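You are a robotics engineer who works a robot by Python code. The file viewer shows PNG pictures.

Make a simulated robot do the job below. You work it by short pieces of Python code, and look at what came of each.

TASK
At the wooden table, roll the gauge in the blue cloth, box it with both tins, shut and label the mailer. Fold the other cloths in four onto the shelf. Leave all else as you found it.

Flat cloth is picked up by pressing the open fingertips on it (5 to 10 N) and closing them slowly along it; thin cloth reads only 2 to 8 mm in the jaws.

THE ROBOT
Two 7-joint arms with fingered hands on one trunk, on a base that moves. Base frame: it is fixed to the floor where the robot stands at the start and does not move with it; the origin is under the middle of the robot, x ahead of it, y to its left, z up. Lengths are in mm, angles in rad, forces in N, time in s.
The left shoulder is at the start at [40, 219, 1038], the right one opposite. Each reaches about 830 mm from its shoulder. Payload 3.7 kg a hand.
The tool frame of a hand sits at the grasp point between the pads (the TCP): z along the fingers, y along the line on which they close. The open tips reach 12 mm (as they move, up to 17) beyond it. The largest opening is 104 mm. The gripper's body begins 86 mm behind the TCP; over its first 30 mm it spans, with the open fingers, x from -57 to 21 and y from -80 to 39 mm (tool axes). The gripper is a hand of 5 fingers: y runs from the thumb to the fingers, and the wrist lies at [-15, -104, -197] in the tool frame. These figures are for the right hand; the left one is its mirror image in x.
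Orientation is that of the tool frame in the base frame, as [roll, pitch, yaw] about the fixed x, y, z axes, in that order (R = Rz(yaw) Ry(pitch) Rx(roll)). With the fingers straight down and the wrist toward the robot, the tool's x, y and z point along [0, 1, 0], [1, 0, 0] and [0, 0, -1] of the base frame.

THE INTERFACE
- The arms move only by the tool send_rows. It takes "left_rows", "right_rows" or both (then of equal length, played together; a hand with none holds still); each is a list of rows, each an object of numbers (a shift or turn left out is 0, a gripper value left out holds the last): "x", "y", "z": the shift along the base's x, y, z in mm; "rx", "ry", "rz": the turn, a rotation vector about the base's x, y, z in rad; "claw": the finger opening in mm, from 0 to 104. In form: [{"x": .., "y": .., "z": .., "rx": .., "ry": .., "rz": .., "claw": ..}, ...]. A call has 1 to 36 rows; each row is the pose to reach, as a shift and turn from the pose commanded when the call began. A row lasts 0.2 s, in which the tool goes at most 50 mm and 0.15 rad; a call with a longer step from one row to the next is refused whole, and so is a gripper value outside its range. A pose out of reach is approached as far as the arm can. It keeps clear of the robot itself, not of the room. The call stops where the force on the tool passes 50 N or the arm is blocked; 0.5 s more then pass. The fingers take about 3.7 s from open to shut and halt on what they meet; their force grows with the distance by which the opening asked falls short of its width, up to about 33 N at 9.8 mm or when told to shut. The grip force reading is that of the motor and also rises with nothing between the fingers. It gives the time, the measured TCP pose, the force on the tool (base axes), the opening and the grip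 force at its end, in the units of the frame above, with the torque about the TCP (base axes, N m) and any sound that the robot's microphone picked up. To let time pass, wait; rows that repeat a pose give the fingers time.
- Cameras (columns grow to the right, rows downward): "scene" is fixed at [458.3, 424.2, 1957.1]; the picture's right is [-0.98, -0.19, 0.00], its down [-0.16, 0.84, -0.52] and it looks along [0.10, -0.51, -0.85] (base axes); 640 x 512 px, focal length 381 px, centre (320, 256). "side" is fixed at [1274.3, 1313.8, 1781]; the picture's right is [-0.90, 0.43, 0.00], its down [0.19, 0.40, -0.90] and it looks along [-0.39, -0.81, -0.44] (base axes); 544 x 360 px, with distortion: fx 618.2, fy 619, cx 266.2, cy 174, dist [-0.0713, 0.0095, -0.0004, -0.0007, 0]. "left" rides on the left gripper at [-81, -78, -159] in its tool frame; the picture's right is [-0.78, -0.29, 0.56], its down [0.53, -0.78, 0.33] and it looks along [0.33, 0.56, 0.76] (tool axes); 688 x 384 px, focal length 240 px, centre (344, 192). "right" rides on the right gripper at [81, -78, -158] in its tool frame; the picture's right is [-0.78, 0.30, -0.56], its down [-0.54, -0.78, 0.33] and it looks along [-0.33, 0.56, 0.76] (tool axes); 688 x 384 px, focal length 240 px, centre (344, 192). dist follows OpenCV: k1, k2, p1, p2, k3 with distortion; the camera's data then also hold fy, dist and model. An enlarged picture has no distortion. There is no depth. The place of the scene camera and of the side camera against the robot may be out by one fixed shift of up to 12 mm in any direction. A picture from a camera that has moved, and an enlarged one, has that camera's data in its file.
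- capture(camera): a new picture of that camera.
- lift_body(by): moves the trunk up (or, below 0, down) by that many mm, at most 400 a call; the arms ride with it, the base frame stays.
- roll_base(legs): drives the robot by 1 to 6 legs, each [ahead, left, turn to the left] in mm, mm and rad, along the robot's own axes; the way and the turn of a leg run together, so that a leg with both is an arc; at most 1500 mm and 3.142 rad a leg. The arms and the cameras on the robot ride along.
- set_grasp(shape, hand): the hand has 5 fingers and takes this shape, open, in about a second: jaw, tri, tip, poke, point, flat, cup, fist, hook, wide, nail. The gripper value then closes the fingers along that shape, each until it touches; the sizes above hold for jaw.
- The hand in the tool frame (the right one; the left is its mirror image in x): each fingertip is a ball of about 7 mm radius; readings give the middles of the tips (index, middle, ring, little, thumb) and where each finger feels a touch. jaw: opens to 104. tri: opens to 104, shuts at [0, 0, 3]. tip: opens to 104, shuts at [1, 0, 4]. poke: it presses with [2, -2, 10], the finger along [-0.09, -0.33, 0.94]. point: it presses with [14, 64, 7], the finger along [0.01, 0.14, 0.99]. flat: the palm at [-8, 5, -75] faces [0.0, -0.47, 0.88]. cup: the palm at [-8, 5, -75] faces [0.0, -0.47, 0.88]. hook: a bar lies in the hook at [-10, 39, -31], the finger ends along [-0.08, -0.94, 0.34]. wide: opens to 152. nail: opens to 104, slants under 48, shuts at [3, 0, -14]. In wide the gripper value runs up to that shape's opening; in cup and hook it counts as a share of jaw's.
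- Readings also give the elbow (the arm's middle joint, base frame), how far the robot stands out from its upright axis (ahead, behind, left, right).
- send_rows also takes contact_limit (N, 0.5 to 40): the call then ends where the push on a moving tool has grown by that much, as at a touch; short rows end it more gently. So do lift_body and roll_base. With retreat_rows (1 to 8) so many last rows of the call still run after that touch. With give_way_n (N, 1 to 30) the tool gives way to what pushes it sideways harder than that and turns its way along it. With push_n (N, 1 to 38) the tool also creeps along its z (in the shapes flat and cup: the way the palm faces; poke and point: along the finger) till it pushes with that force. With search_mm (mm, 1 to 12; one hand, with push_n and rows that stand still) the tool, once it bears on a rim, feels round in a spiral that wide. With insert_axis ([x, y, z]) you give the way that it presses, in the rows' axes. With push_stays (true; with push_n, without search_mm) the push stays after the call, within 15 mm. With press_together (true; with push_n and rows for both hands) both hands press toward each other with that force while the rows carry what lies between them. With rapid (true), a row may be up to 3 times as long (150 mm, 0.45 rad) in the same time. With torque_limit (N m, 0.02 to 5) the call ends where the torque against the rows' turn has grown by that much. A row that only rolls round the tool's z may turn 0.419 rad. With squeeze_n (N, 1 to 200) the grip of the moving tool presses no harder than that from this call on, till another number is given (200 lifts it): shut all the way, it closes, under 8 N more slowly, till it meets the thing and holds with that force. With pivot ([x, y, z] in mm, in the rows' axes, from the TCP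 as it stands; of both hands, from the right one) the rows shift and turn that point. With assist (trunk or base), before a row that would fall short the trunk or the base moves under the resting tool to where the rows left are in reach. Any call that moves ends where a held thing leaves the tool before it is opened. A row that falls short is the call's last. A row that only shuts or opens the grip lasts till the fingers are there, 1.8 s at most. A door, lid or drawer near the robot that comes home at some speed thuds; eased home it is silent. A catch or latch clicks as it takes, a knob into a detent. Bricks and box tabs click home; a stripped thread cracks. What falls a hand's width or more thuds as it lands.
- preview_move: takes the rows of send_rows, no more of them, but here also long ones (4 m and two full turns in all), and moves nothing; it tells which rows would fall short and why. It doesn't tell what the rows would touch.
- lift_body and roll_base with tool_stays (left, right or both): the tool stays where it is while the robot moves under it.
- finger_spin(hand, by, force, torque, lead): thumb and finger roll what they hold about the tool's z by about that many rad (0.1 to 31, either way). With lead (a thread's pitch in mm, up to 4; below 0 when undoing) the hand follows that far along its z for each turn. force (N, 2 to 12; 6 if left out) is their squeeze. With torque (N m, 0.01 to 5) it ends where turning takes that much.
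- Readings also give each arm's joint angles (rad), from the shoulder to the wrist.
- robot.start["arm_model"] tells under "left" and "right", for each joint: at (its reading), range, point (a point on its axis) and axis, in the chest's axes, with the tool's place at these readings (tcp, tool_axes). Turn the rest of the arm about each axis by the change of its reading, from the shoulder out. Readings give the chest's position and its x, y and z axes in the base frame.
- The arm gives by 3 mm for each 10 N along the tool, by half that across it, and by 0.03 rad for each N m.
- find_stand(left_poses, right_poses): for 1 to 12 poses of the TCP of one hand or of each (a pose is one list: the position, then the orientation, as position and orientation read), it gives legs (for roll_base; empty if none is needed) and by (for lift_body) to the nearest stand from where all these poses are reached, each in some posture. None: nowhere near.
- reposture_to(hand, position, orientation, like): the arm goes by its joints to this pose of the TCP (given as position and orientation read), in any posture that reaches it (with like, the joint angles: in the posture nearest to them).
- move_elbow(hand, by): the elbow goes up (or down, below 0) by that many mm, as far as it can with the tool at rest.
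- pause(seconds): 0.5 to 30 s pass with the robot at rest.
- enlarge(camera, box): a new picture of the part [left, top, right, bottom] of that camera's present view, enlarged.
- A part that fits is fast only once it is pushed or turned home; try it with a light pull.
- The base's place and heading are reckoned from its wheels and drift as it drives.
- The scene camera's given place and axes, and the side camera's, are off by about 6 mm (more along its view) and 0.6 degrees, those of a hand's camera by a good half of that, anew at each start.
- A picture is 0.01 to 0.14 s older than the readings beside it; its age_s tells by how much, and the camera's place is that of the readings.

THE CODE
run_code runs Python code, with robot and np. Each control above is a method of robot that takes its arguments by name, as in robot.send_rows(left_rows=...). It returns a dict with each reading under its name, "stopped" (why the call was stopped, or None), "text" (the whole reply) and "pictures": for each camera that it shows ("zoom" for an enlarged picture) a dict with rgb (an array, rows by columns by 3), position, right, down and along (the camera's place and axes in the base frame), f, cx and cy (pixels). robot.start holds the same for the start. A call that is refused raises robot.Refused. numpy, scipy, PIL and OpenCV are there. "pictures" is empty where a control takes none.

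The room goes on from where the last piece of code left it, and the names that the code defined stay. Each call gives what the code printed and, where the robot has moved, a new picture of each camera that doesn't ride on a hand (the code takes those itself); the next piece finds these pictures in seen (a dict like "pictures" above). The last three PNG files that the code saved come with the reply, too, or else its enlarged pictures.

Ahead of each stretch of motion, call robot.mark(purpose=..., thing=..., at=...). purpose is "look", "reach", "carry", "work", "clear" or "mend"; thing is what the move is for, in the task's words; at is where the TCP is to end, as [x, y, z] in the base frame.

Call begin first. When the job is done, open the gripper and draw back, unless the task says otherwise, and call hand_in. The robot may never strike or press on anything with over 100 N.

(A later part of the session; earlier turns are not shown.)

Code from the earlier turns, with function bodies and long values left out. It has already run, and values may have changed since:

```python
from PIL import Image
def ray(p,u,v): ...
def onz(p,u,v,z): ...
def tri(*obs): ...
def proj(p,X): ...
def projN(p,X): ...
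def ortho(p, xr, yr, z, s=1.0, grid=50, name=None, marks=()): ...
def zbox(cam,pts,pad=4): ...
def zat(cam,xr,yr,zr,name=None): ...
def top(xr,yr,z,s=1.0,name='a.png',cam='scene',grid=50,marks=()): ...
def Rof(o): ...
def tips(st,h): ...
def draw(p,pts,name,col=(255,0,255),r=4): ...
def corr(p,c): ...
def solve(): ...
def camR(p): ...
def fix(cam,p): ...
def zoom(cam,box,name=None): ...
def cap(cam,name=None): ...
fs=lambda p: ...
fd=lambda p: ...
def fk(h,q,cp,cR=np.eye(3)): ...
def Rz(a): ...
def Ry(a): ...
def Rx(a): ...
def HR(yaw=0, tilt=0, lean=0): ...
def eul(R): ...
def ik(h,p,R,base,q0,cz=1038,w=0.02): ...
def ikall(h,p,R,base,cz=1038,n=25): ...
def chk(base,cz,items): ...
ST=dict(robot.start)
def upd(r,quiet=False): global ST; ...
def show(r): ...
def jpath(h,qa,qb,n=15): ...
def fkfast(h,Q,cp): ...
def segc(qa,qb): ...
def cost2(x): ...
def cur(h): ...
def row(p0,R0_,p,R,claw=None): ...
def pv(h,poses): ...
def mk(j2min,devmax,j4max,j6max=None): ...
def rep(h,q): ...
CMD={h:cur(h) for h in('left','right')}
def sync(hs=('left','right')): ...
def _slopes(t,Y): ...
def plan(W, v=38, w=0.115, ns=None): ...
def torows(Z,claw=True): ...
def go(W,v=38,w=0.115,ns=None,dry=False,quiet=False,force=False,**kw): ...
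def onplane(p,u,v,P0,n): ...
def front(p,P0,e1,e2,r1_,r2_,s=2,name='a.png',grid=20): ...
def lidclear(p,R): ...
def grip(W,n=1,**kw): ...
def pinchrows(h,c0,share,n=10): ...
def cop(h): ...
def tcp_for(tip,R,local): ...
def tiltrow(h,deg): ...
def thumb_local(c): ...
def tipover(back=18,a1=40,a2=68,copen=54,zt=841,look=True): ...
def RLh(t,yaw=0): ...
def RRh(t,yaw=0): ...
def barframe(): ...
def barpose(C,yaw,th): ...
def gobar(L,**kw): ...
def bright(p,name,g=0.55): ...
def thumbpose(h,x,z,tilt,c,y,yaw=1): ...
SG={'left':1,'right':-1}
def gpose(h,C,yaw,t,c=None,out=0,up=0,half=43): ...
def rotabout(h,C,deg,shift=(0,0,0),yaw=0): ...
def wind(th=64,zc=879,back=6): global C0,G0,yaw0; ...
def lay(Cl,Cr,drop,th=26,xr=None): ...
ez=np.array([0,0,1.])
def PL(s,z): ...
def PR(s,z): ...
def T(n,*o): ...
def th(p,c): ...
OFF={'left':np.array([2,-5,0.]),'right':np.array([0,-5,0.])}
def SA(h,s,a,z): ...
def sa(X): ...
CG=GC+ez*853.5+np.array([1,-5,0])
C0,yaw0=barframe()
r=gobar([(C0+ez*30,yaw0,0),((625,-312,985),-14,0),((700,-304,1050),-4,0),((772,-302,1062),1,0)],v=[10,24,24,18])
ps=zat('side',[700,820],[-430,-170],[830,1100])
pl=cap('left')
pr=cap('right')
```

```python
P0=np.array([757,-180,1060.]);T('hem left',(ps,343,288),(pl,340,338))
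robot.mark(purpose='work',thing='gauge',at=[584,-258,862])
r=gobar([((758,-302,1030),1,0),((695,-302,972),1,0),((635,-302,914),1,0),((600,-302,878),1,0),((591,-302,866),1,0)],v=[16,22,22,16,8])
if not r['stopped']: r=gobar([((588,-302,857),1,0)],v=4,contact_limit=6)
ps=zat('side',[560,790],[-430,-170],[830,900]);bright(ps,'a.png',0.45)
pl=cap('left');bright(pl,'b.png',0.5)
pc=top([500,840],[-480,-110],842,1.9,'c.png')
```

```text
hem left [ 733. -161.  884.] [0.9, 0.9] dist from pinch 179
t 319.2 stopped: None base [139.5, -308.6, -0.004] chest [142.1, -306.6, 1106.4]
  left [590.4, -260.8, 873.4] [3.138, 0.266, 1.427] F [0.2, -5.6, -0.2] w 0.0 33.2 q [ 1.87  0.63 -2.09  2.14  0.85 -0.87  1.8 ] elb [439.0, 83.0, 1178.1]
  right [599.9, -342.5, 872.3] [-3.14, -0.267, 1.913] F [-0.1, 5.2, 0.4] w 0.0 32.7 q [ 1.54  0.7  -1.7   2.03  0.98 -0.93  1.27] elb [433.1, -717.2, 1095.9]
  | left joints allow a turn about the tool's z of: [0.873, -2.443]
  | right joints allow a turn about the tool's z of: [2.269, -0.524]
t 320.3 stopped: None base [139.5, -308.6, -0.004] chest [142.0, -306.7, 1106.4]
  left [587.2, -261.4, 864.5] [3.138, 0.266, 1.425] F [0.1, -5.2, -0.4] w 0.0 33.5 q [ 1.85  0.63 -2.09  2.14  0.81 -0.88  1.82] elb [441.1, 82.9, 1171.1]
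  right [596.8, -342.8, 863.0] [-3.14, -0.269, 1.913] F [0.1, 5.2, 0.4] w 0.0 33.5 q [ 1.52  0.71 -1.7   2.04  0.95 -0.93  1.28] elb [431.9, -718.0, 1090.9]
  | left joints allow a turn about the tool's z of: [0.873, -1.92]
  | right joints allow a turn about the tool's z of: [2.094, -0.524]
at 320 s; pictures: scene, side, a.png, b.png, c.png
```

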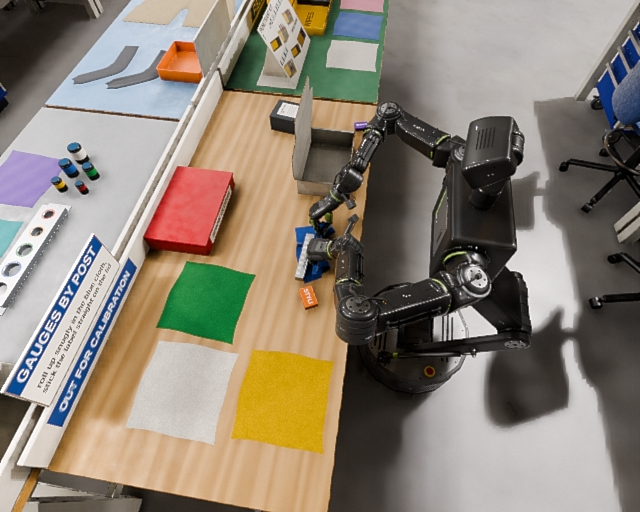

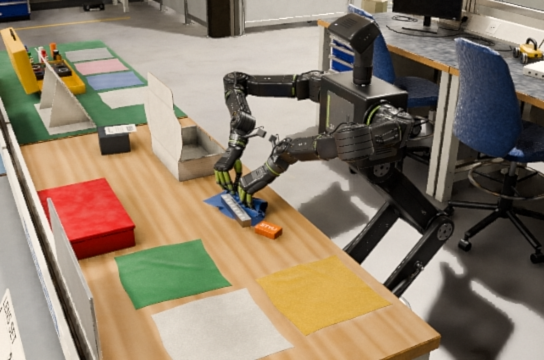

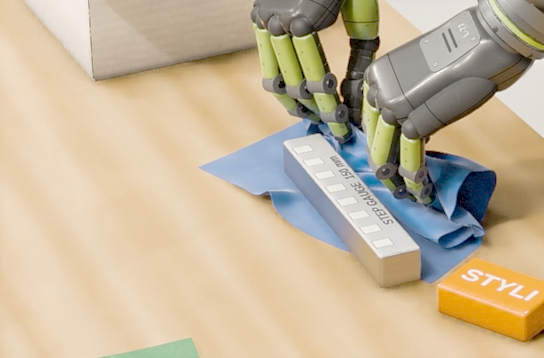

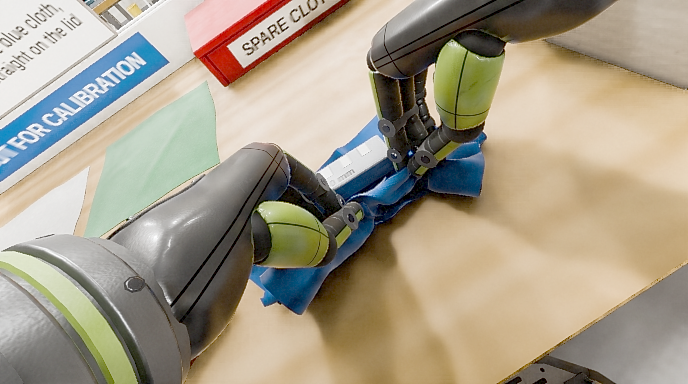

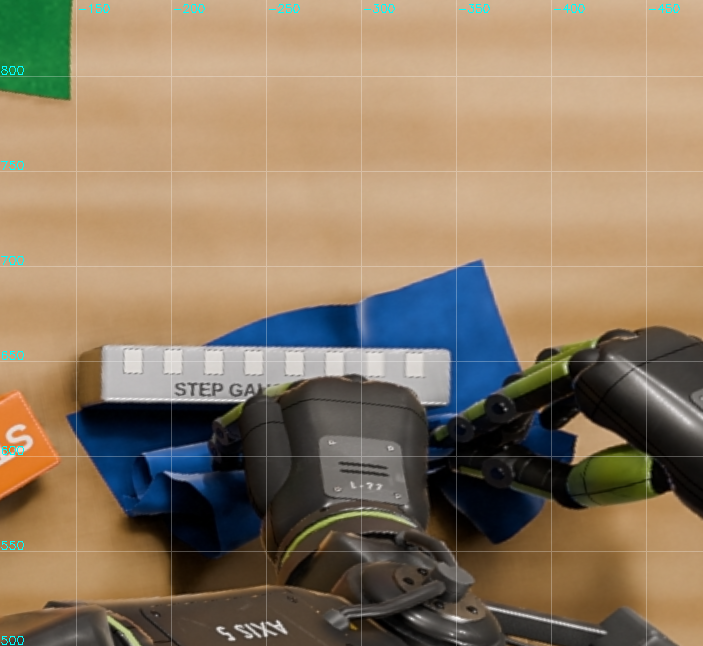

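```python
print(r['text'][-700:])
for nm,uv in dict(RF=(283,142),RR=(319,134),LF=(382,259),LR=(420,249)).items(): print(nm,onz(ps,*uv,867).round(1))
print('cloth corners',onz(ps,199,167,841).round(),onz(ps,431,284,841).round())
p=top([520,700],[-260,-30],862,3.0,'a.png',marks=[(594.5,-133),(632,-111),(596,-53),(560,-75)])
pr=cap('right');bright(pr,'b.png',0.5)
```

```text
e: [-0.04, -0.01, -0.01]
right_gripper_width: 0.0
right_gripper_force: 33.5
right_shape: jaw
right_fingertips: [[7.1, 9.5, 6.1], [-10.0, -9.2, -1.7], [-27.4, 1.7, -1.5], [-42.4, 1.0, -11.6], [4.8, -2.0, 0.1]]
right_joint angles: [1.517, 0.707, -1.702, 2.035, 0.951, -0.927, 1.283]
right_elbow: [431.9, -718.0, 1090.9]
left joints allow a turn about the tool's z of: [0.873, -1.92]
right joints allow a turn about the tool's z of: [2.094, -0.524]
trunk travel left (down, up): [-345.0, 126.0]
robot x, y, heading: [139.5, -308.6, -0.004]
stands out: [520.0, 380.0, 460.0, 480.0]
chest position: [142.0, -306.7, 1106.4]
chest axes: [[1.0, -0.0041, -0.002], [0.0041, 1.0, 0.0001], [0.002, -0.0001, 1.0]]
RF [ 652.9 -327.6  867. ]
RR [ 625.2 -328.2  867. ]
LF [ 655.2 -147.   867. ]
LR [ 627.4 -148.5  867. ]
cloth corners [ 704. -364.  841.] [ 621. -145.  841.]
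at 320 s; pictures: a.png, b.png
```

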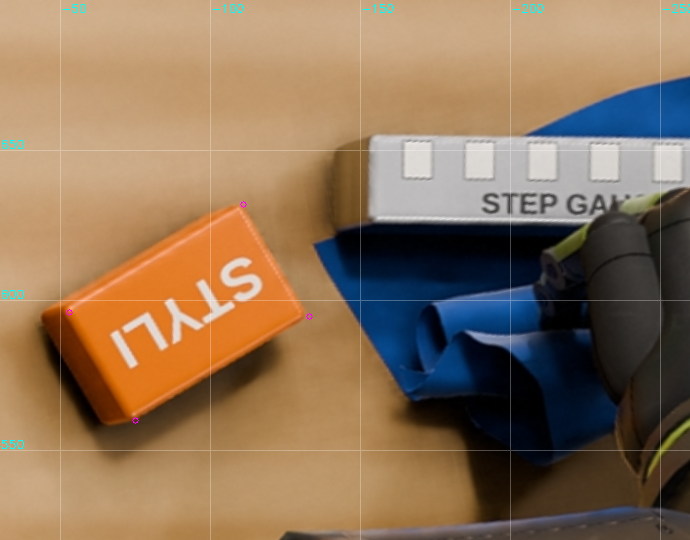

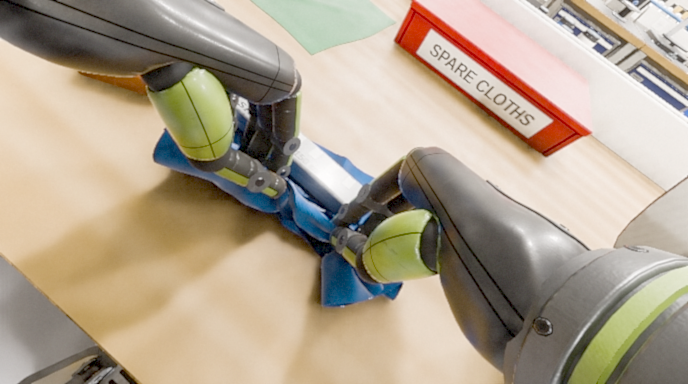

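```python
sync(['left','right'])
RL=CMD['left'][1];RR=CMD['right'][1]
def both(x,y,z,c=None,sp=80.5): return ((x+2,y+sp/2,z),RL,c),((x,y-sp/2,z),RR,c)
def goboth(L,**kw):
    P=[both(*l) for l in L];return go({'left':[p[0] for p in P],'right':[p[1] for p in P]},**kw)
robot.mark(purpose='mend',thing='blue cloth',at=[590,-208,1032])
r=goboth([(588,-290,910),(585,-268,965),(585,-252,1005),(588,-248,1032)],v=[20,16,9,7])
ps=zat('side',[540,700],[-390,-110],[830,1050]);bright(ps,'a.png',0.45)
pl=cap('left');bright(pl,'b.png',0.5)
pc=top([500,760],[-420,-60],850,2.0,'c.png')
```

```text
t 324.0 stopped: None base [139.5, -308.6, -0.004] chest [142.0, -306.1, 1106.9]
  left [589.8, -207.3, 1030.9] [3.136, 0.269, 1.423] F [-1.3, -5.9, -1.2] w 0.0 33.0 q [ 2.28  0.83 -2.01  2.12  1.49 -0.93  1.31] elb [360.0, 134.1, 1248.0]
  right [588.8, -287.8, 1030.6] [-3.14, -0.262, 1.904] F [1.5, 5.2, 0.1] w 0.0 33.2 q [ 1.84  0.53 -1.5   1.95  1.36 -1.18  1.27] elb [451.9, -670.0, 1184.1]
  | left joints allow a turn about the tool's z of: [3.665, -2.618]
  | right joints allow a turn about the tool's z of: [2.618, -3.142]
at 324 s; pictures: scene, side, a.png, b.png, c.png
```

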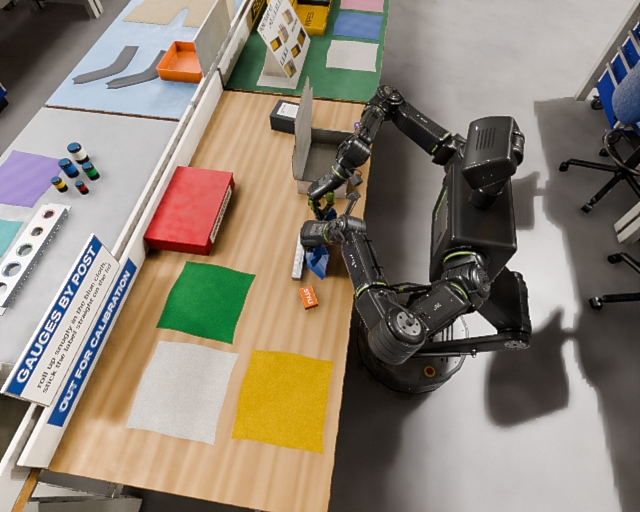

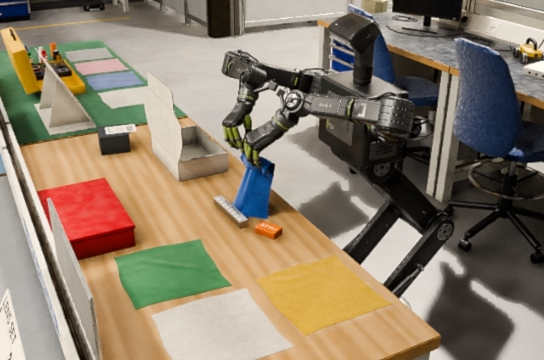

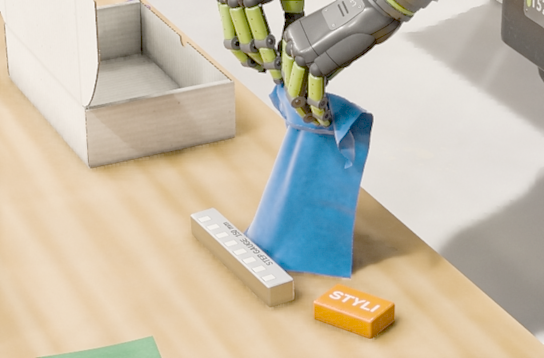

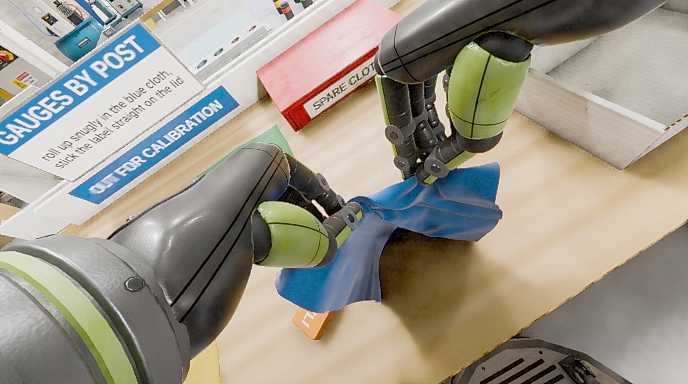

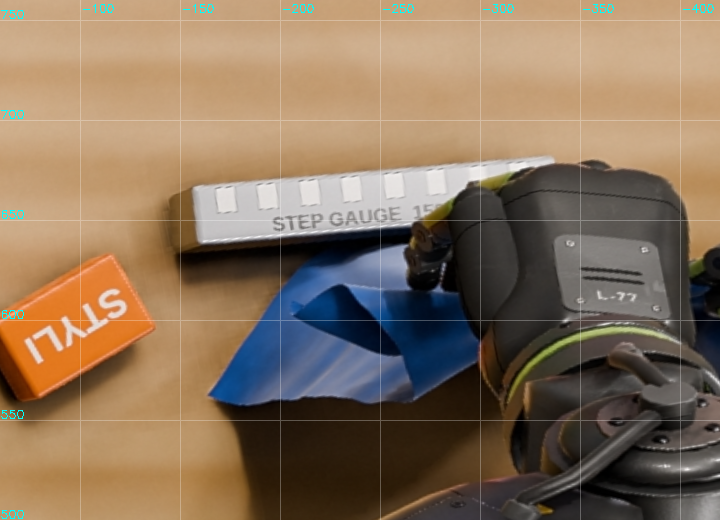

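```python
ps=zat('side',[560,690],[-360,-140],[830,900]);bright(ps,'a.png',0.45)
pr=cap('right');bright(pr,'b.png',0.5)
pl=zoom('left',[260,150,520,330]);bright(pl,'c.png',0.4)
```

```text
at 325 s; pictures: a.png, b.png, c.png
```

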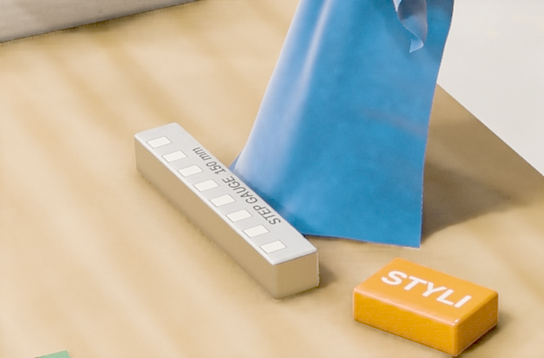

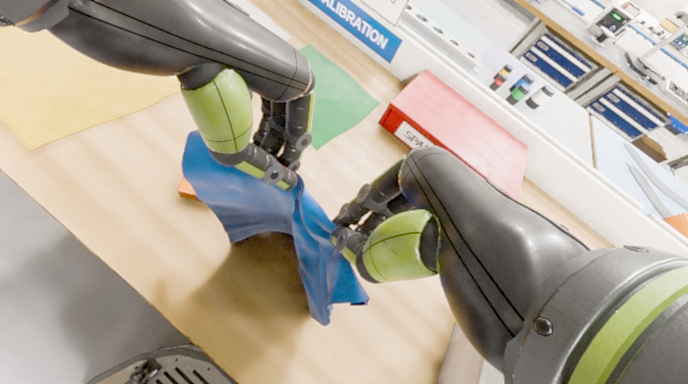

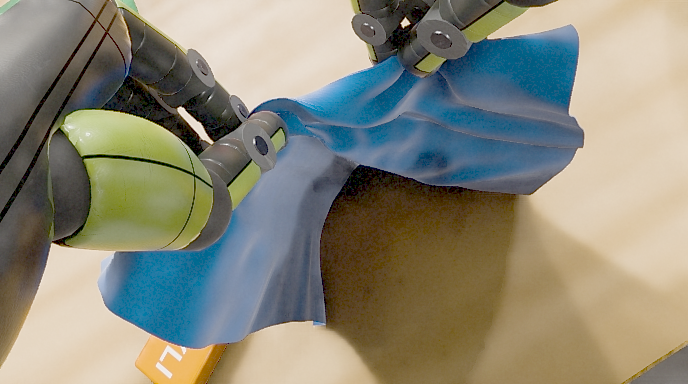

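```python
Q={nm:onz(ps,*uv,866) for nm,uv in dict(RF=(135,135),RR=(174,122),LF=(273,266),LR=(319,251)).items()}
for k,v in Q.items(): print(k,v.round(1))
print('bottom',onz(ps,276,299,840).round(1),onz(ps,319,285,840).round(1))
print('left corner',onz(ps,420,248,841).round(),onz(pl,325,323,841).round(),'right corner',onz(pl,529,195,841).round(),'mid',onz(pl,357,166,841).round(),onz(pl,322,235,841).round(),onz(pl,440,187,841).round())
```

```text
RF [ 679.2 -324.4  866. ]
RR [ 651.7 -330.2  866. ]
LF [ 665.7 -145.1  866. ]
LR [ 635.6 -149.6  866. ]
bottom [ 661.5 -151.7  840. ] [ 633.1 -155.6  840. ]
left corner [ 564. -168.  841.] [ 565. -183.  841.] right corner [ 567. -339.  841.] mid [ 645. -259.  841.] [ 615. -211.  841.] [ 600. -297.  841.]
at 325 s; pictures: none, as the robot has not moved
```

```python
def both(x,y,z,c=None,yaw=0,sp=79):
    d=Rz(yaw)@np.array([0,sp/2,0]);C=np.array([x,y,z],float)
    return (C+d+[2,0,0],Rz(yaw)@RL,c),(C-d,Rz(yaw)@RR,c)
robot.mark(purpose='mend',thing='blue cloth',at=[780,-188,880])
r=goboth([(625,-240,1014,None,1),(682,-233,996,None,3),(746,-228,950,None,4.5),(775,-226,900,None,4.5),(781,-226,880,None,4.5)],v=[14,18,20,16,10])
ps=zat('side',[560,820],[-380,-100],[830,900]);bright(ps,'a.png',0.45)
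pr=cap('right');bright(pr,'b.png',0.5)
pc=top([540,860],[-420,-60],850,2.0,'c.png')
```

```text
t 329.4 stopped: None base [139.5, -308.6, -0.004] chest [143.8, -306.1, 1107.6]
  left [780.1, -185.3, 879.0] [3.136, 0.263, 1.5] F [-0.8, -3.5, -0.2] w 0.0 33.4 q [ 1.79  0.54 -2.08  1.37  1.46 -0.6   1.01] elb [457.8, 59.9, 1160.0]
  right [785.2, -265.1, 879.2] [3.139, -0.26, 1.988] F [0.7, 3.1, 0.4] w 0.0 33.0 q [ 1.48  0.18 -1.53  0.98  1.44 -0.84  0.48] elb [493.1, -563.1, 1080.1]
  | left joints allow a turn about the tool's z of: [1.222, -1.571]
  | right joints allow a turn about the tool's z of: [1.222, -0.698]
at 330 s; pictures: scene, side, a.png, b.png, c.png
```

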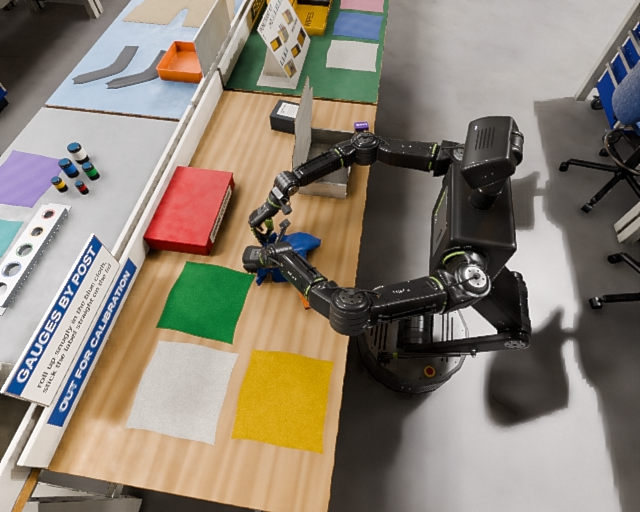

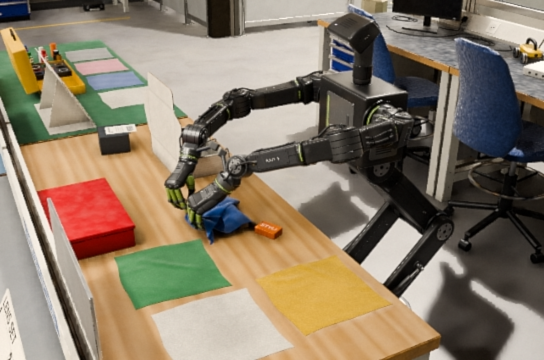

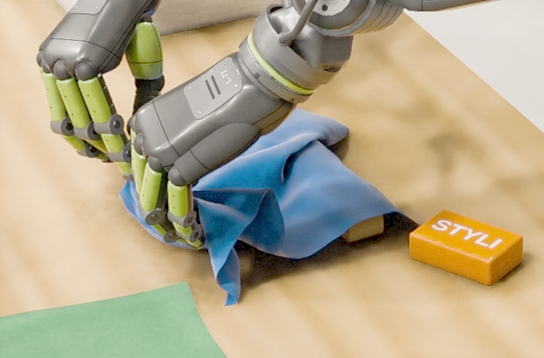

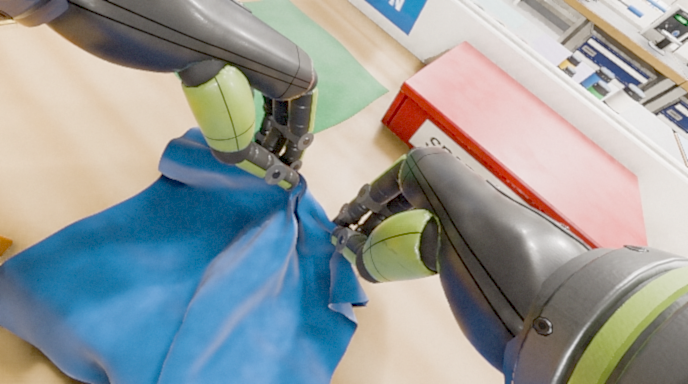

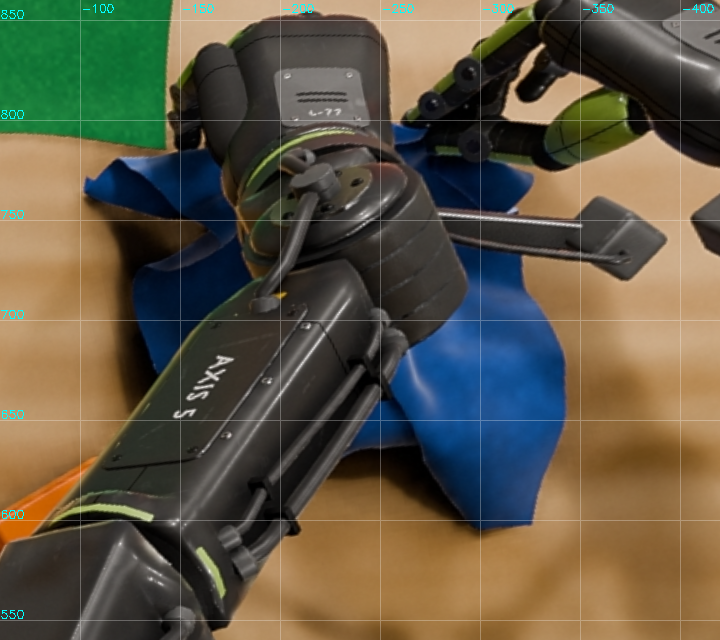

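```python
GC=np.array([657,-239,0.]);gy=4.5;nn=Rz(gy)@np.array([1,0,0.]);aa=Rz(gy)@np.array([0,1,0.])
def g2(h,C,yaw,c=None,half=61,lean=15,t=0):
    Q=Rz(yaw)@Ry(t);return (np.array(C,float)+Q@np.array([0,SG[h]*half,0]),Q@HR(0,0,SG[h]*lean),c)
for h in('left','right'):
    p,R,_=g2(h,GC+ez*857,gy);print(h,'cam',(p+R@np.array([-SG[h]*81,-78,-159])).round())
CG=GC+np.array([0,-5,0])
(pL,RL_),(pR,RR_)=CMD['left'],CMD['right']
robot.mark(purpose='reach',thing='gauge',at=[float(v) for v in g2('left',CG+ez*918,gy)[0]])
r=go({'left':[(pL+nn*6,RL_,26),(pL+nn*8+ez*45+aa*8,RL_,36),g2('left',CG+ez*918,gy,52)],
      'right':[(pR+nn*6,RR_,26),(pR+nn*8+ez*45-aa*8,RR_,36),g2('right',CG+ez*918,gy,52)]},ns=[3,2,2],v=28)
ps=zat('side',[560,820],[-380,-100],[830,900]);bright(ps,'a.png',0.45)
pl=cap('left');bright(pl,'b.png',0.5)
pr=cap('right');bright(pr,'c.png',0.5)
```

```text
left cam [ 577. -221. 1032.]
right cam [ 581. -269. 1032.]
t 333.0 stopped: None base [139.5, -308.6, -0.004] chest [142.5, -306.3, 1106.4]
  left [652.9, -181.5, 916.0] [3.14, 0.26, 1.647] F [0.1, -0.1, -0.2] w 50.7 0.1 q [ 2.03  0.75 -2.15  2.01  1.07 -0.86  1.67] elb [404.8, 115.0, 1205.0]
  right [663.3, -305.7, 917.4] [3.138, -0.251, 1.647] F [-0.3, -0.4, -0.1] w 50.4 0.0 q [ 1.65  0.48 -1.67  1.81  1.02 -1.12  1.49] elb [469.0, -654.8, 1126.9]
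  | left joints allow a turn about the tool's z of: [0.524, -2.443]
  | right joints allow a turn about the tool's z of: [2.443, -2.793]
at 333 s; pictures: scene, side, a.png, b.png, c.png
```

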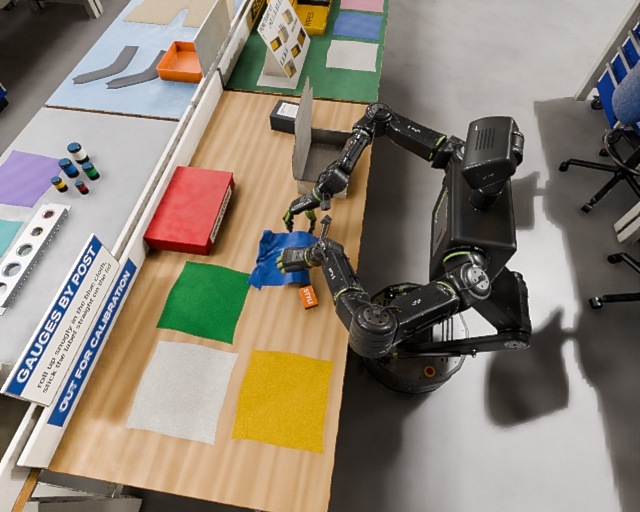

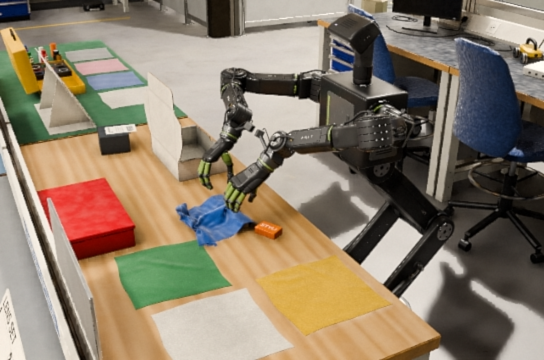

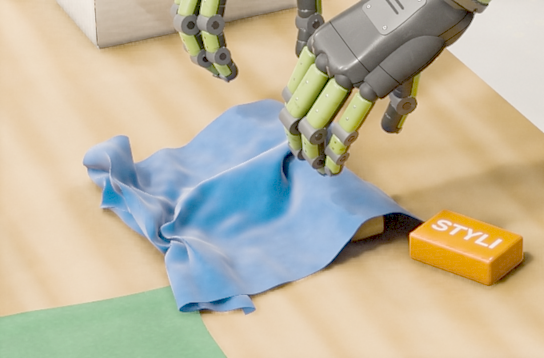

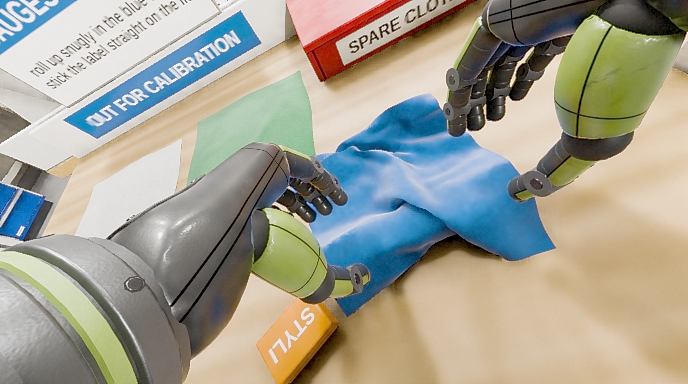

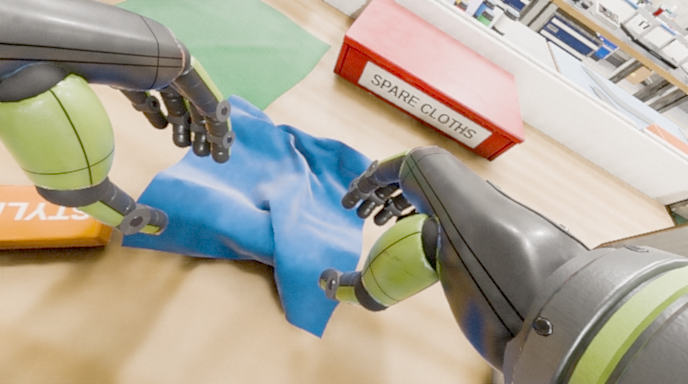

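```python
def gob(L,**kw):
    return go({h:[g2(h,np.array(l[0],float),l[1],l[3] if len(l)>3 else None,half=62,t=l[2]) for l in L] for h in('left','right')},**kw)
def touches():
    for h in('left','right'):
        p,R=cur(h);print(h,[np.round(p+R@np.array(x),1).tolist() for x in ST[h+'_touch'] if x is not None and not isinstance(x,str)] if ('%s_touch'%h) in ST['text'] else None)
robot.mark(purpose='reach',thing='gauge',at=[float(v) for v in g2('left',CG+ez*857,gy)[0]])
r=gob([(CG+ez*884,gy,0,43),(CG+ez*857.5,gy,0,42)],v=[16,9],contact_limit=8)
assert not r['stopped']
r=gob([(CG+ez*857.5,gy,0,0)],ns=[5]);touches()
def endshot(C): 
    return zoom('side',zbox('side',[C+np.array([dx,89,dz]) for dx in(-45,45) for dz in(-25,35)]))
e0=endshot(GC+ez*853)
robot.mark(purpose='carry',thing='gauge',at=[602,-218,866])
r=gob([(CG+ez*865,gy,0),((602,-280,866),0,0)],v=[5,9]);touches()
e1=endshot(np.array([602,-275,861.]))
Image.fromarray(((np.hstack([e0['rgb'],e1['rgb']])/255.)**.45*255).astype(np.uint8)).save('a.png')
pl=zoom('left',[250,110,560,330]);bright(pl,'b.png',0.5)
```

```text
t 336.5 stopped: None base [139.5, -308.6, -0.004] chest [142.5, -306.0, 1107.5]
  left [652.9, -179.9, 855.7] [3.14, 0.258, 1.647] F [0.0, -0.1, 0.1] w 43.7 0.0 q [ 1.87  0.74 -2.18  1.98  0.86 -0.82  1.79] elb [419.9, 111.9, 1170.9]
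  right [662.9, -307.1, 856.5] [3.14, -0.253, 1.648] F [-0.2, -0.2, 0.1] w 43.1 0.1 q [ 1.52  0.48 -1.71  1.79  0.87 -1.05  1.54] elb [469.0, -655.1, 1090.9]
  | left joints allow a turn about the tool's z of: [0.698, -2.443]
  | right joints allow a turn about the tool's z of: [2.443, -0.698]
t 338.3 stopped: None base [139.5, -308.6, -0.004] chest [142.5, -305.9, 1107.5]
  left [652.7, -179.2, 855.7] [3.14, 0.258, 1.643] F [1.1, 0.7, 0.0] w 22.7 33.1 q [ 1.87  0.74 -2.18  1.98  0.86 -0.82  1.79] elb [419.9, 111.9, 1170.9]
  right [663.4, -307.9, 856.2] [3.14, -0.251, 1.65] F [0.8, -1.7, 0.3] w 22.1 33.2 q [ 1.52  0.48 -1.71  1.79  0.87 -1.05  1.54] elb [469.0, -655.1, 1090.9]
  | left_mean force: [-0.34, 0.33, 0.52]
  | left_touch: [[-6.8, 16.7, 4.1], -, [31.1, 17.8, 8.4], -, [-3.2, -14.2, 2.5]]
  | right_mean force: [0.78, -0.39, 1.14]
  | right_touch: [[4.7, 18.4, 3.5], -, -, -, [0.1, -11.7, 3.4]]
  | left joints allow a turn about the tool's z of: [0.698, -2.443]
  | right joints allow a turn about the tool's z of: [2.443, -0.698]
left [[669.9, -185.6, 853.5], [668.5, -150.1, 839.7], [638.8, -184.0, 854.1]]
right [[681.3, -301.0, 854.0], [651.7, -307.9, 852.9]]
t 340.9 stopped: None base [139.5, -308.6, -0.004] chest [142.3, -306.5, 1106.4]
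  left [602.2, -215.5, 863.7] [-3.136, 0.253, 1.574] F [0.9, 1.6, -2.4] w 20.7 33.4 q [ 1.89  0.71 -2.15  2.15  0.82 -0.91  1.88] elb [423.9, 104.9, 1176.0]
  right [603.1, -344.5, 864.7] [3.138, -0.257, 1.573] F [-0.6, -1.9, -1.0] w 19.9 33.7 q [ 1.53  0.62 -1.72  2.09  0.78 -1.2   1.73] elb [447.0, -696.1, 1093.0]
  | left_touch: [[-8.6, 17.2, 4.9], [10.1, 15.4, 5.2], -, -, [-1.4, -13.7, 2.6]]
  | right_touch: [[2.7, 17.0, 3.6], [-13.0, 17.3, 6.4], -, -, [-1.8, -13.0, 2.4]]
  | left joints allow a turn about the tool's z of: [6.283, -2.443]
  | right joints allow a turn about the tool's z of: [1.745, -0.873]
left [[619.4, -225.0, 861.0], [617.5, -207.0, 856.1], [588.5, -217.5, 861.6]]
right [[620.1, -341.0, 862.0], [620.4, -355.4, 855.3], [590.1, -345.6, 861.9]]
at 341 s; pictures: scene, side, a.png, b.png
```

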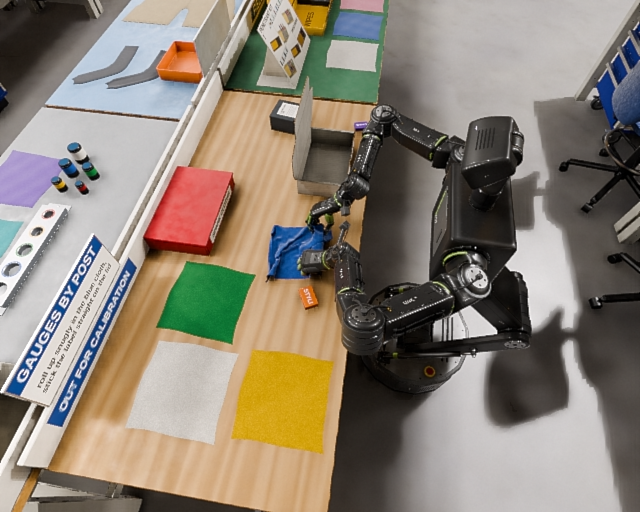

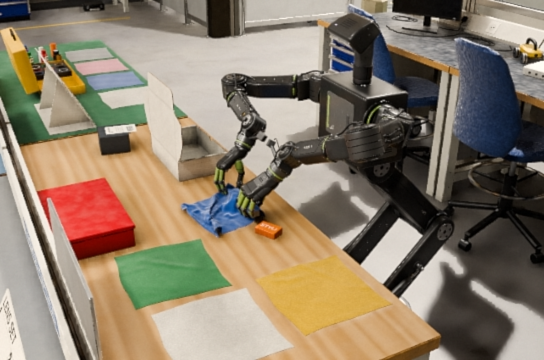

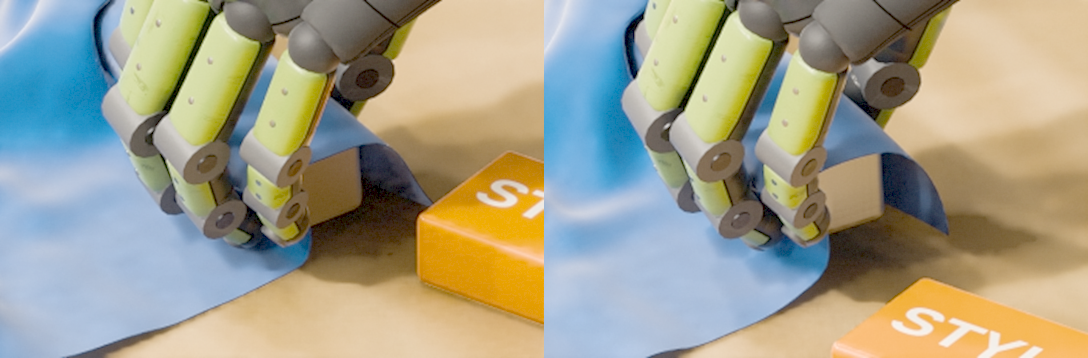

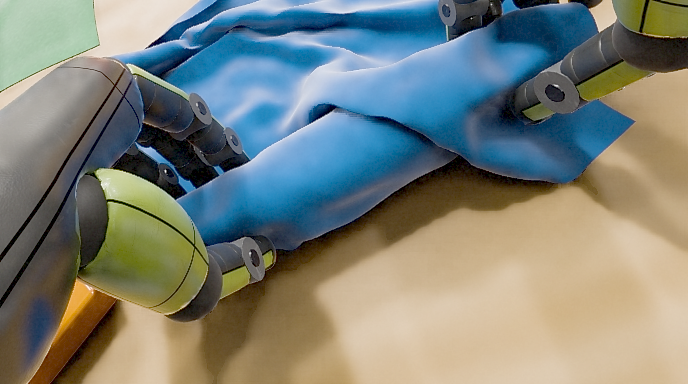

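```python
e2=endshot(np.array([602,-275,861.]))
r=upd(robot.pause(seconds=1.5));touches()
e3=endshot(np.array([602,-275,861.]))
Image.fromarray(((np.hstack([e['rgb'][100:290,200:440] for e in(e1,e2,e3)])/255.)**.45*255).astype(np.uint8)).resize((1440,380),Image.BICUBIC).save('a.png')
```

```text
t 342.6 stopped: None base [139.5, -308.6, -0.004] chest [142.5, -306.4, 1106.4]
  left [602.5, -215.2, 863.6] [-3.136, 0.253, 1.574] F [0.8, 2.2, -2.4] w 20.7 33.4 q [ 1.89  0.71 -2.15  2.15  0.82 -0.91  1.87] elb [423.9, 104.9, 1176.0]
  right [603.4, -344.2, 864.9] [3.138, -0.257, 1.573] F [-0.6, -2.2, -1.2] w 19.9 33.4 q [ 1.53  0.62 -1.72  2.09  0.78 -1.2   1.73] elb [447.0, -696.1, 1093.0]
  | left_mean force: [0.76, 2.08, -2.42]
  | left_touch: [[-8.7, 16.0, 5.3], [9.8, 15.0, 4.9], -, -, [-1.8, -13.6, 2.8]]
  | right_mean force: [-0.64, -2.21, -1.23]
  | right_touch: [[1.9, 16.8, 3.9], [-12.3, 17.7, 6.4], [-20.1, 11.3, 1.0], -, [-0.8, -12.5, 3.0]]
left [[618.5, -224.9, 860.6], [617.4, -206.9, 856.3], [588.9, -217.7, 861.4]]
right [[620.2, -341.3, 861.7], [621.1, -354.4, 855.6], [614.7, -363.4, 858.9], [590.9, -344.2, 861.8]]
at 343 s; pictures: scene, side, a.png
```

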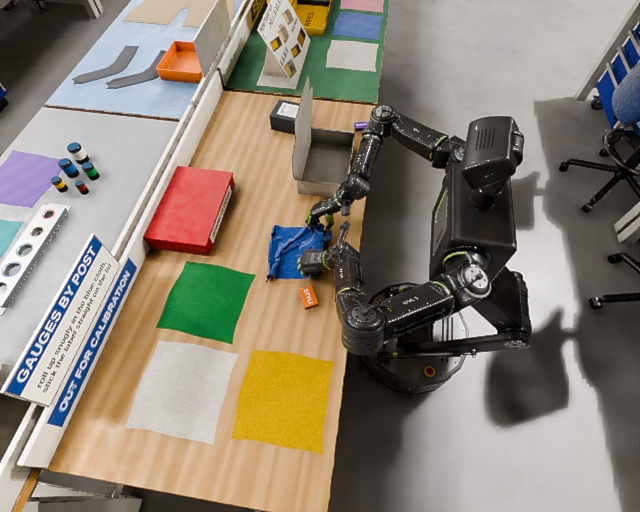

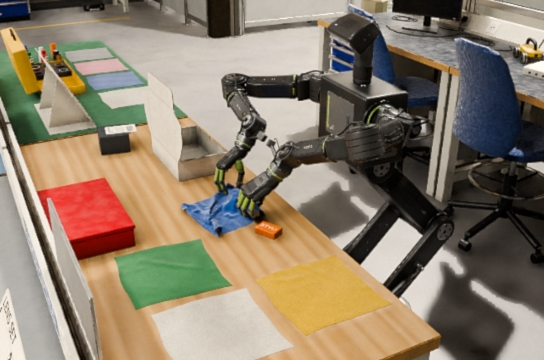

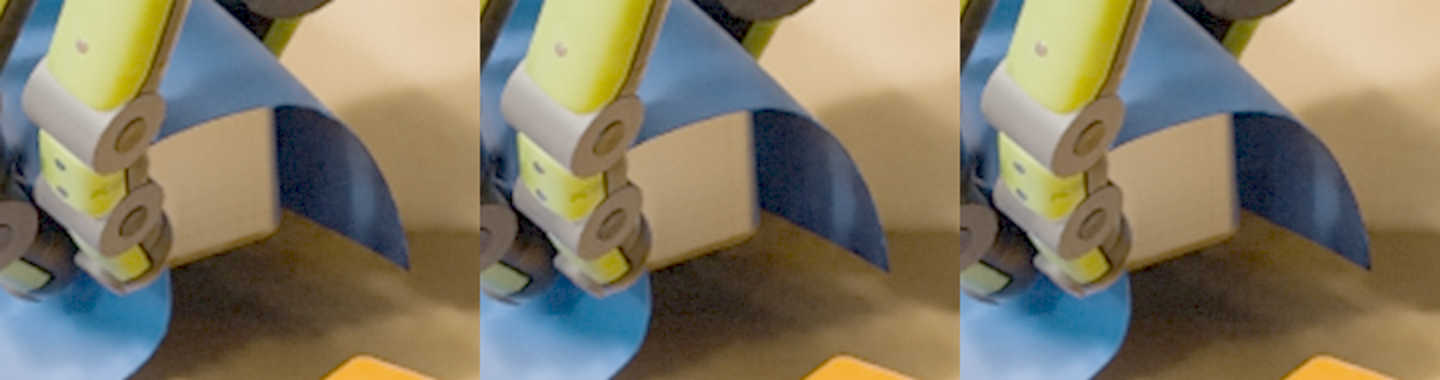

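```python
L=[((580,-280,930),0,2),((535,-280,1030),0,8),((515,-280,1085),0,10),((535,-280,1045),0,8),((600,-280,985),0,4),((668,-280,920),0,0),((705,-280,880),0,0),((716,-280,865),0,0),((723,-280,860.5),0,0)]
V=[30,36,28,28,32,32,24,10,5]
if gob(L,v=V,dry=True):
    robot.mark(purpose='work',thing='gauge',at=[723,-218,860])
    r=gob(L,v=V);touches()
    e4=endshot(np.array([723,-275,855.]));bright(e4,'a.png',0.45)
    pl=cap('left');bright(pl,'b.png',0.5)
    pr=cap('right');bright(pr,'c.png',0.5)
```

```text
rows 25 every row is in reach
t 348.1 stopped: None base [139.5, -308.6, -0.004] chest [143.1, -306.3, 1107.4]
  left [724.0, -215.3, 858.7] [-3.134, 0.256, 1.569] F [0.8, 2.5, -1.9] w 20.7 33.3 q [ 1.82  0.55 -2.13  1.64  1.11 -0.68  1.5 ] elb [455.2, 62.1, 1168.0]
  right [724.5, -343.8, 861.9] [3.14, -0.251, 1.571] F [-1.9, -2.8, 1.6] w 19.6 32.8 q [ 1.52  0.48 -1.68  1.58  0.96 -0.99  1.4 ] elb [467.7, -657.3, 1090.8]
  | left_touch: [[-8.2, 17.0, 5.3], [10.7, 15.4, 5.4], [27.0, 13.9, -0.3], -, [-2.4, -14.5, 2.8]]
  | right_touch: [[1.9, 16.3, 3.9], [-13.0, 18.2, 5.6], [-22.2, 9.0, 2.5], -, [-0.9, -12.8, 2.8]]
  | left joints allow a turn about the tool's z of: [0.349, -2.094]
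  | right joints allow a turn about the tool's z of: [1.745, -0.698]
left [[740.9, -224.6, 855.5], [739.4, -206.4, 850.7], [737.9, -189.2, 852.1], [709.5, -218.3, 856.7]]
right [[740.8, -341.0, 858.6], [742.7, -355.0, 853.3], [733.5, -364.7, 854.0], [711.7, -344.0, 858.9]]
at 348 s; pictures: scene, side, a.png, b.png, c.png
```

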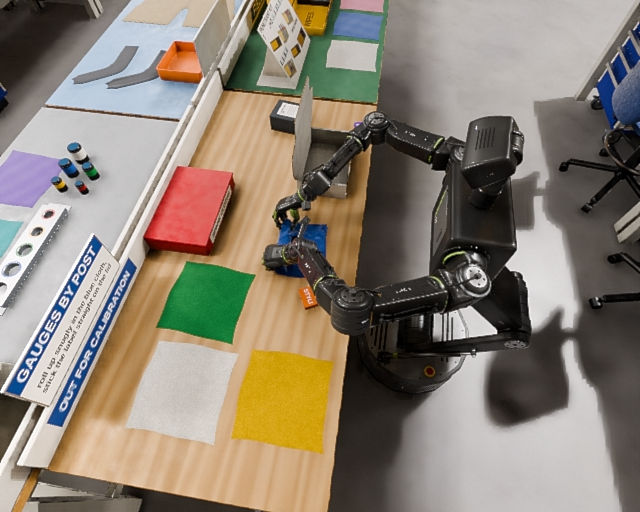

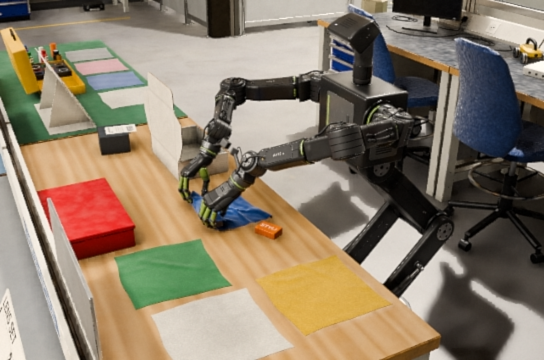

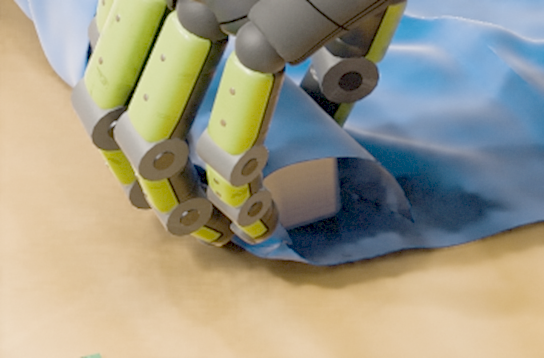

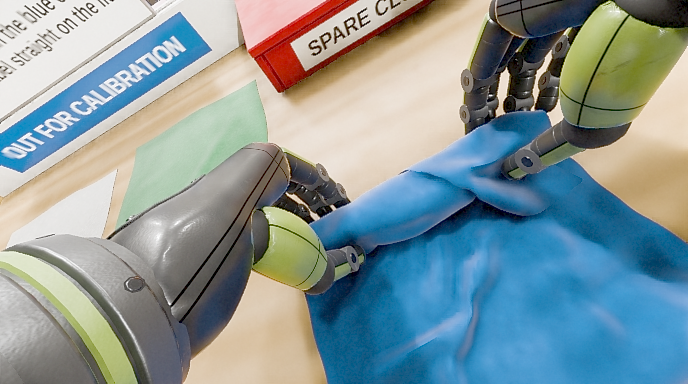

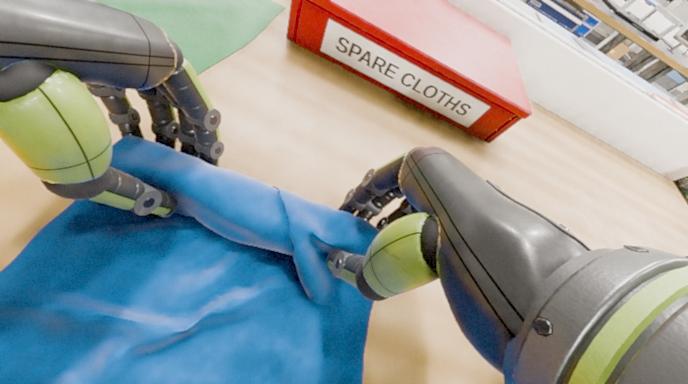

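```python
ps=zat('side',[520,720],[-420,-140],[830,870]);bright(ps,'a.png',0.5)
pc=top([480,800],[-460,-90],842,2.0,'b.png')
ortho(ps,[480,800],[-460,-90],842,2.0,50,'c.png');
```

```text
at 349 s; pictures: a.png, b.png, c.png
```

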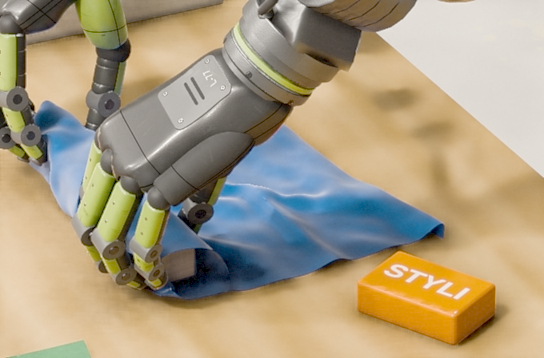

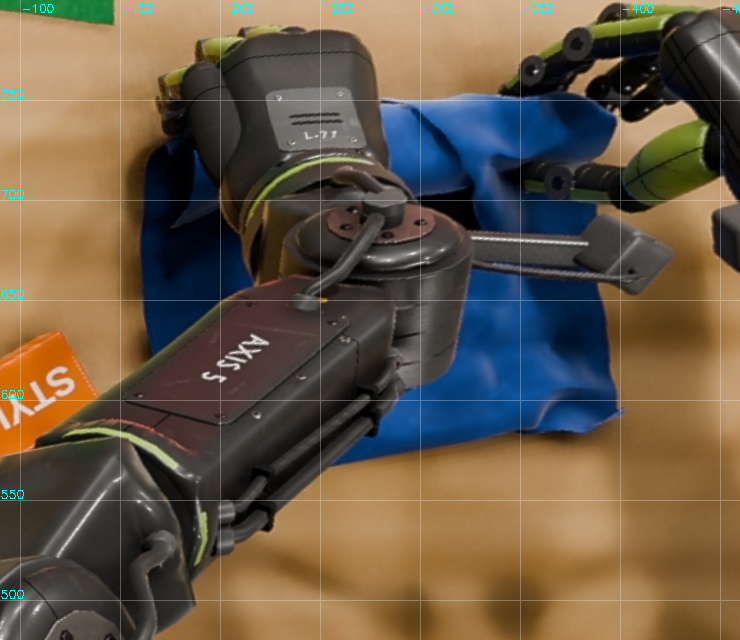

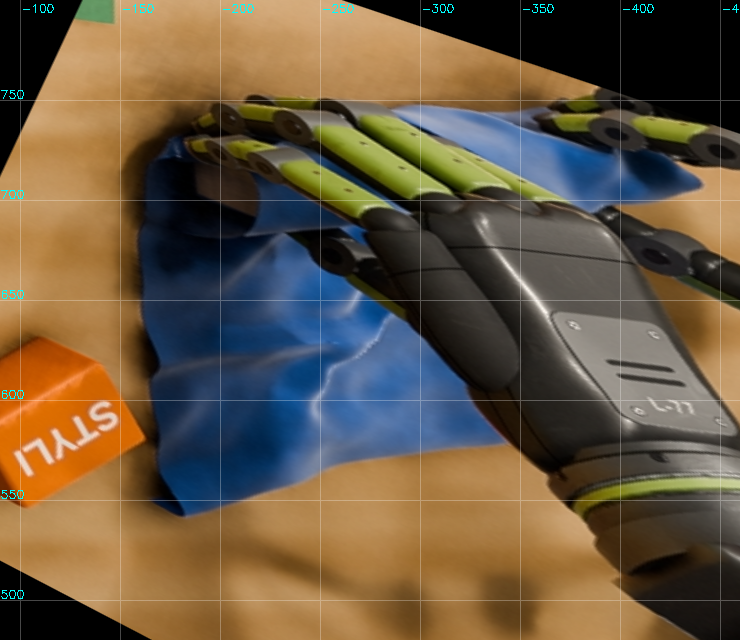

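```python
sync(['left','right'])
(pL,RL_),(pR,RR_)=CMD['left'],CMD['right']
WL=[(pL+[0,0,-1],RL_,40),(pL+[-2,0,42],RL_,44),((586,-202,893),HR(-10,0,0),56)]
WR=[(pR+[0,0,-1],RR_,40),(pR+[-2,0,42],RR_,44),((622,-370,893),HR(14,0,0),56)]
robot.mark(purpose='reach',thing='blue cloth',at=[586,-202,893])
r=go({'left':WL,'right':WR},ns=[3,2,3],v=28)
pl=cap('left');bright(pl,'a.png',0.5)
pr=cap('right');bright(pr,'b.png',0.5)
ps=zat('side',[520,760],[-420,-140],[830,870]);bright(ps,'c.png',0.5)
```

```text
t 352.2 stopped: None base [139.5, -308.6, -0.004] chest [142.2, -306.6, 1107.8]
  left [585.4, -202.6, 893.2] [3.133, 0.002, 1.396] F [0.3, 0.1, -0.2] w 54.9 0.1 q [ 2.06  0.64 -2.19  2.2   0.96 -1.    1.63] elb [421.0, 86.2, 1222.0]
  right [621.9, -370.7, 890.5] [3.138, -0.004, 1.814] F [-0.2, 0.0, 0.0] w 55.4 0.1 q [ 1.66  0.61 -1.74  2.01  0.95 -1.2   1.31] elb [449.0, -692.0, 1128.9]
  | left joints allow a turn about the tool's z of: [0.698, -1.92]
  | right joints allow a turn about the tool's z of: [2.094, -3.665]
at 352 s; pictures: scene, side, a.png, b.png, c.png
```

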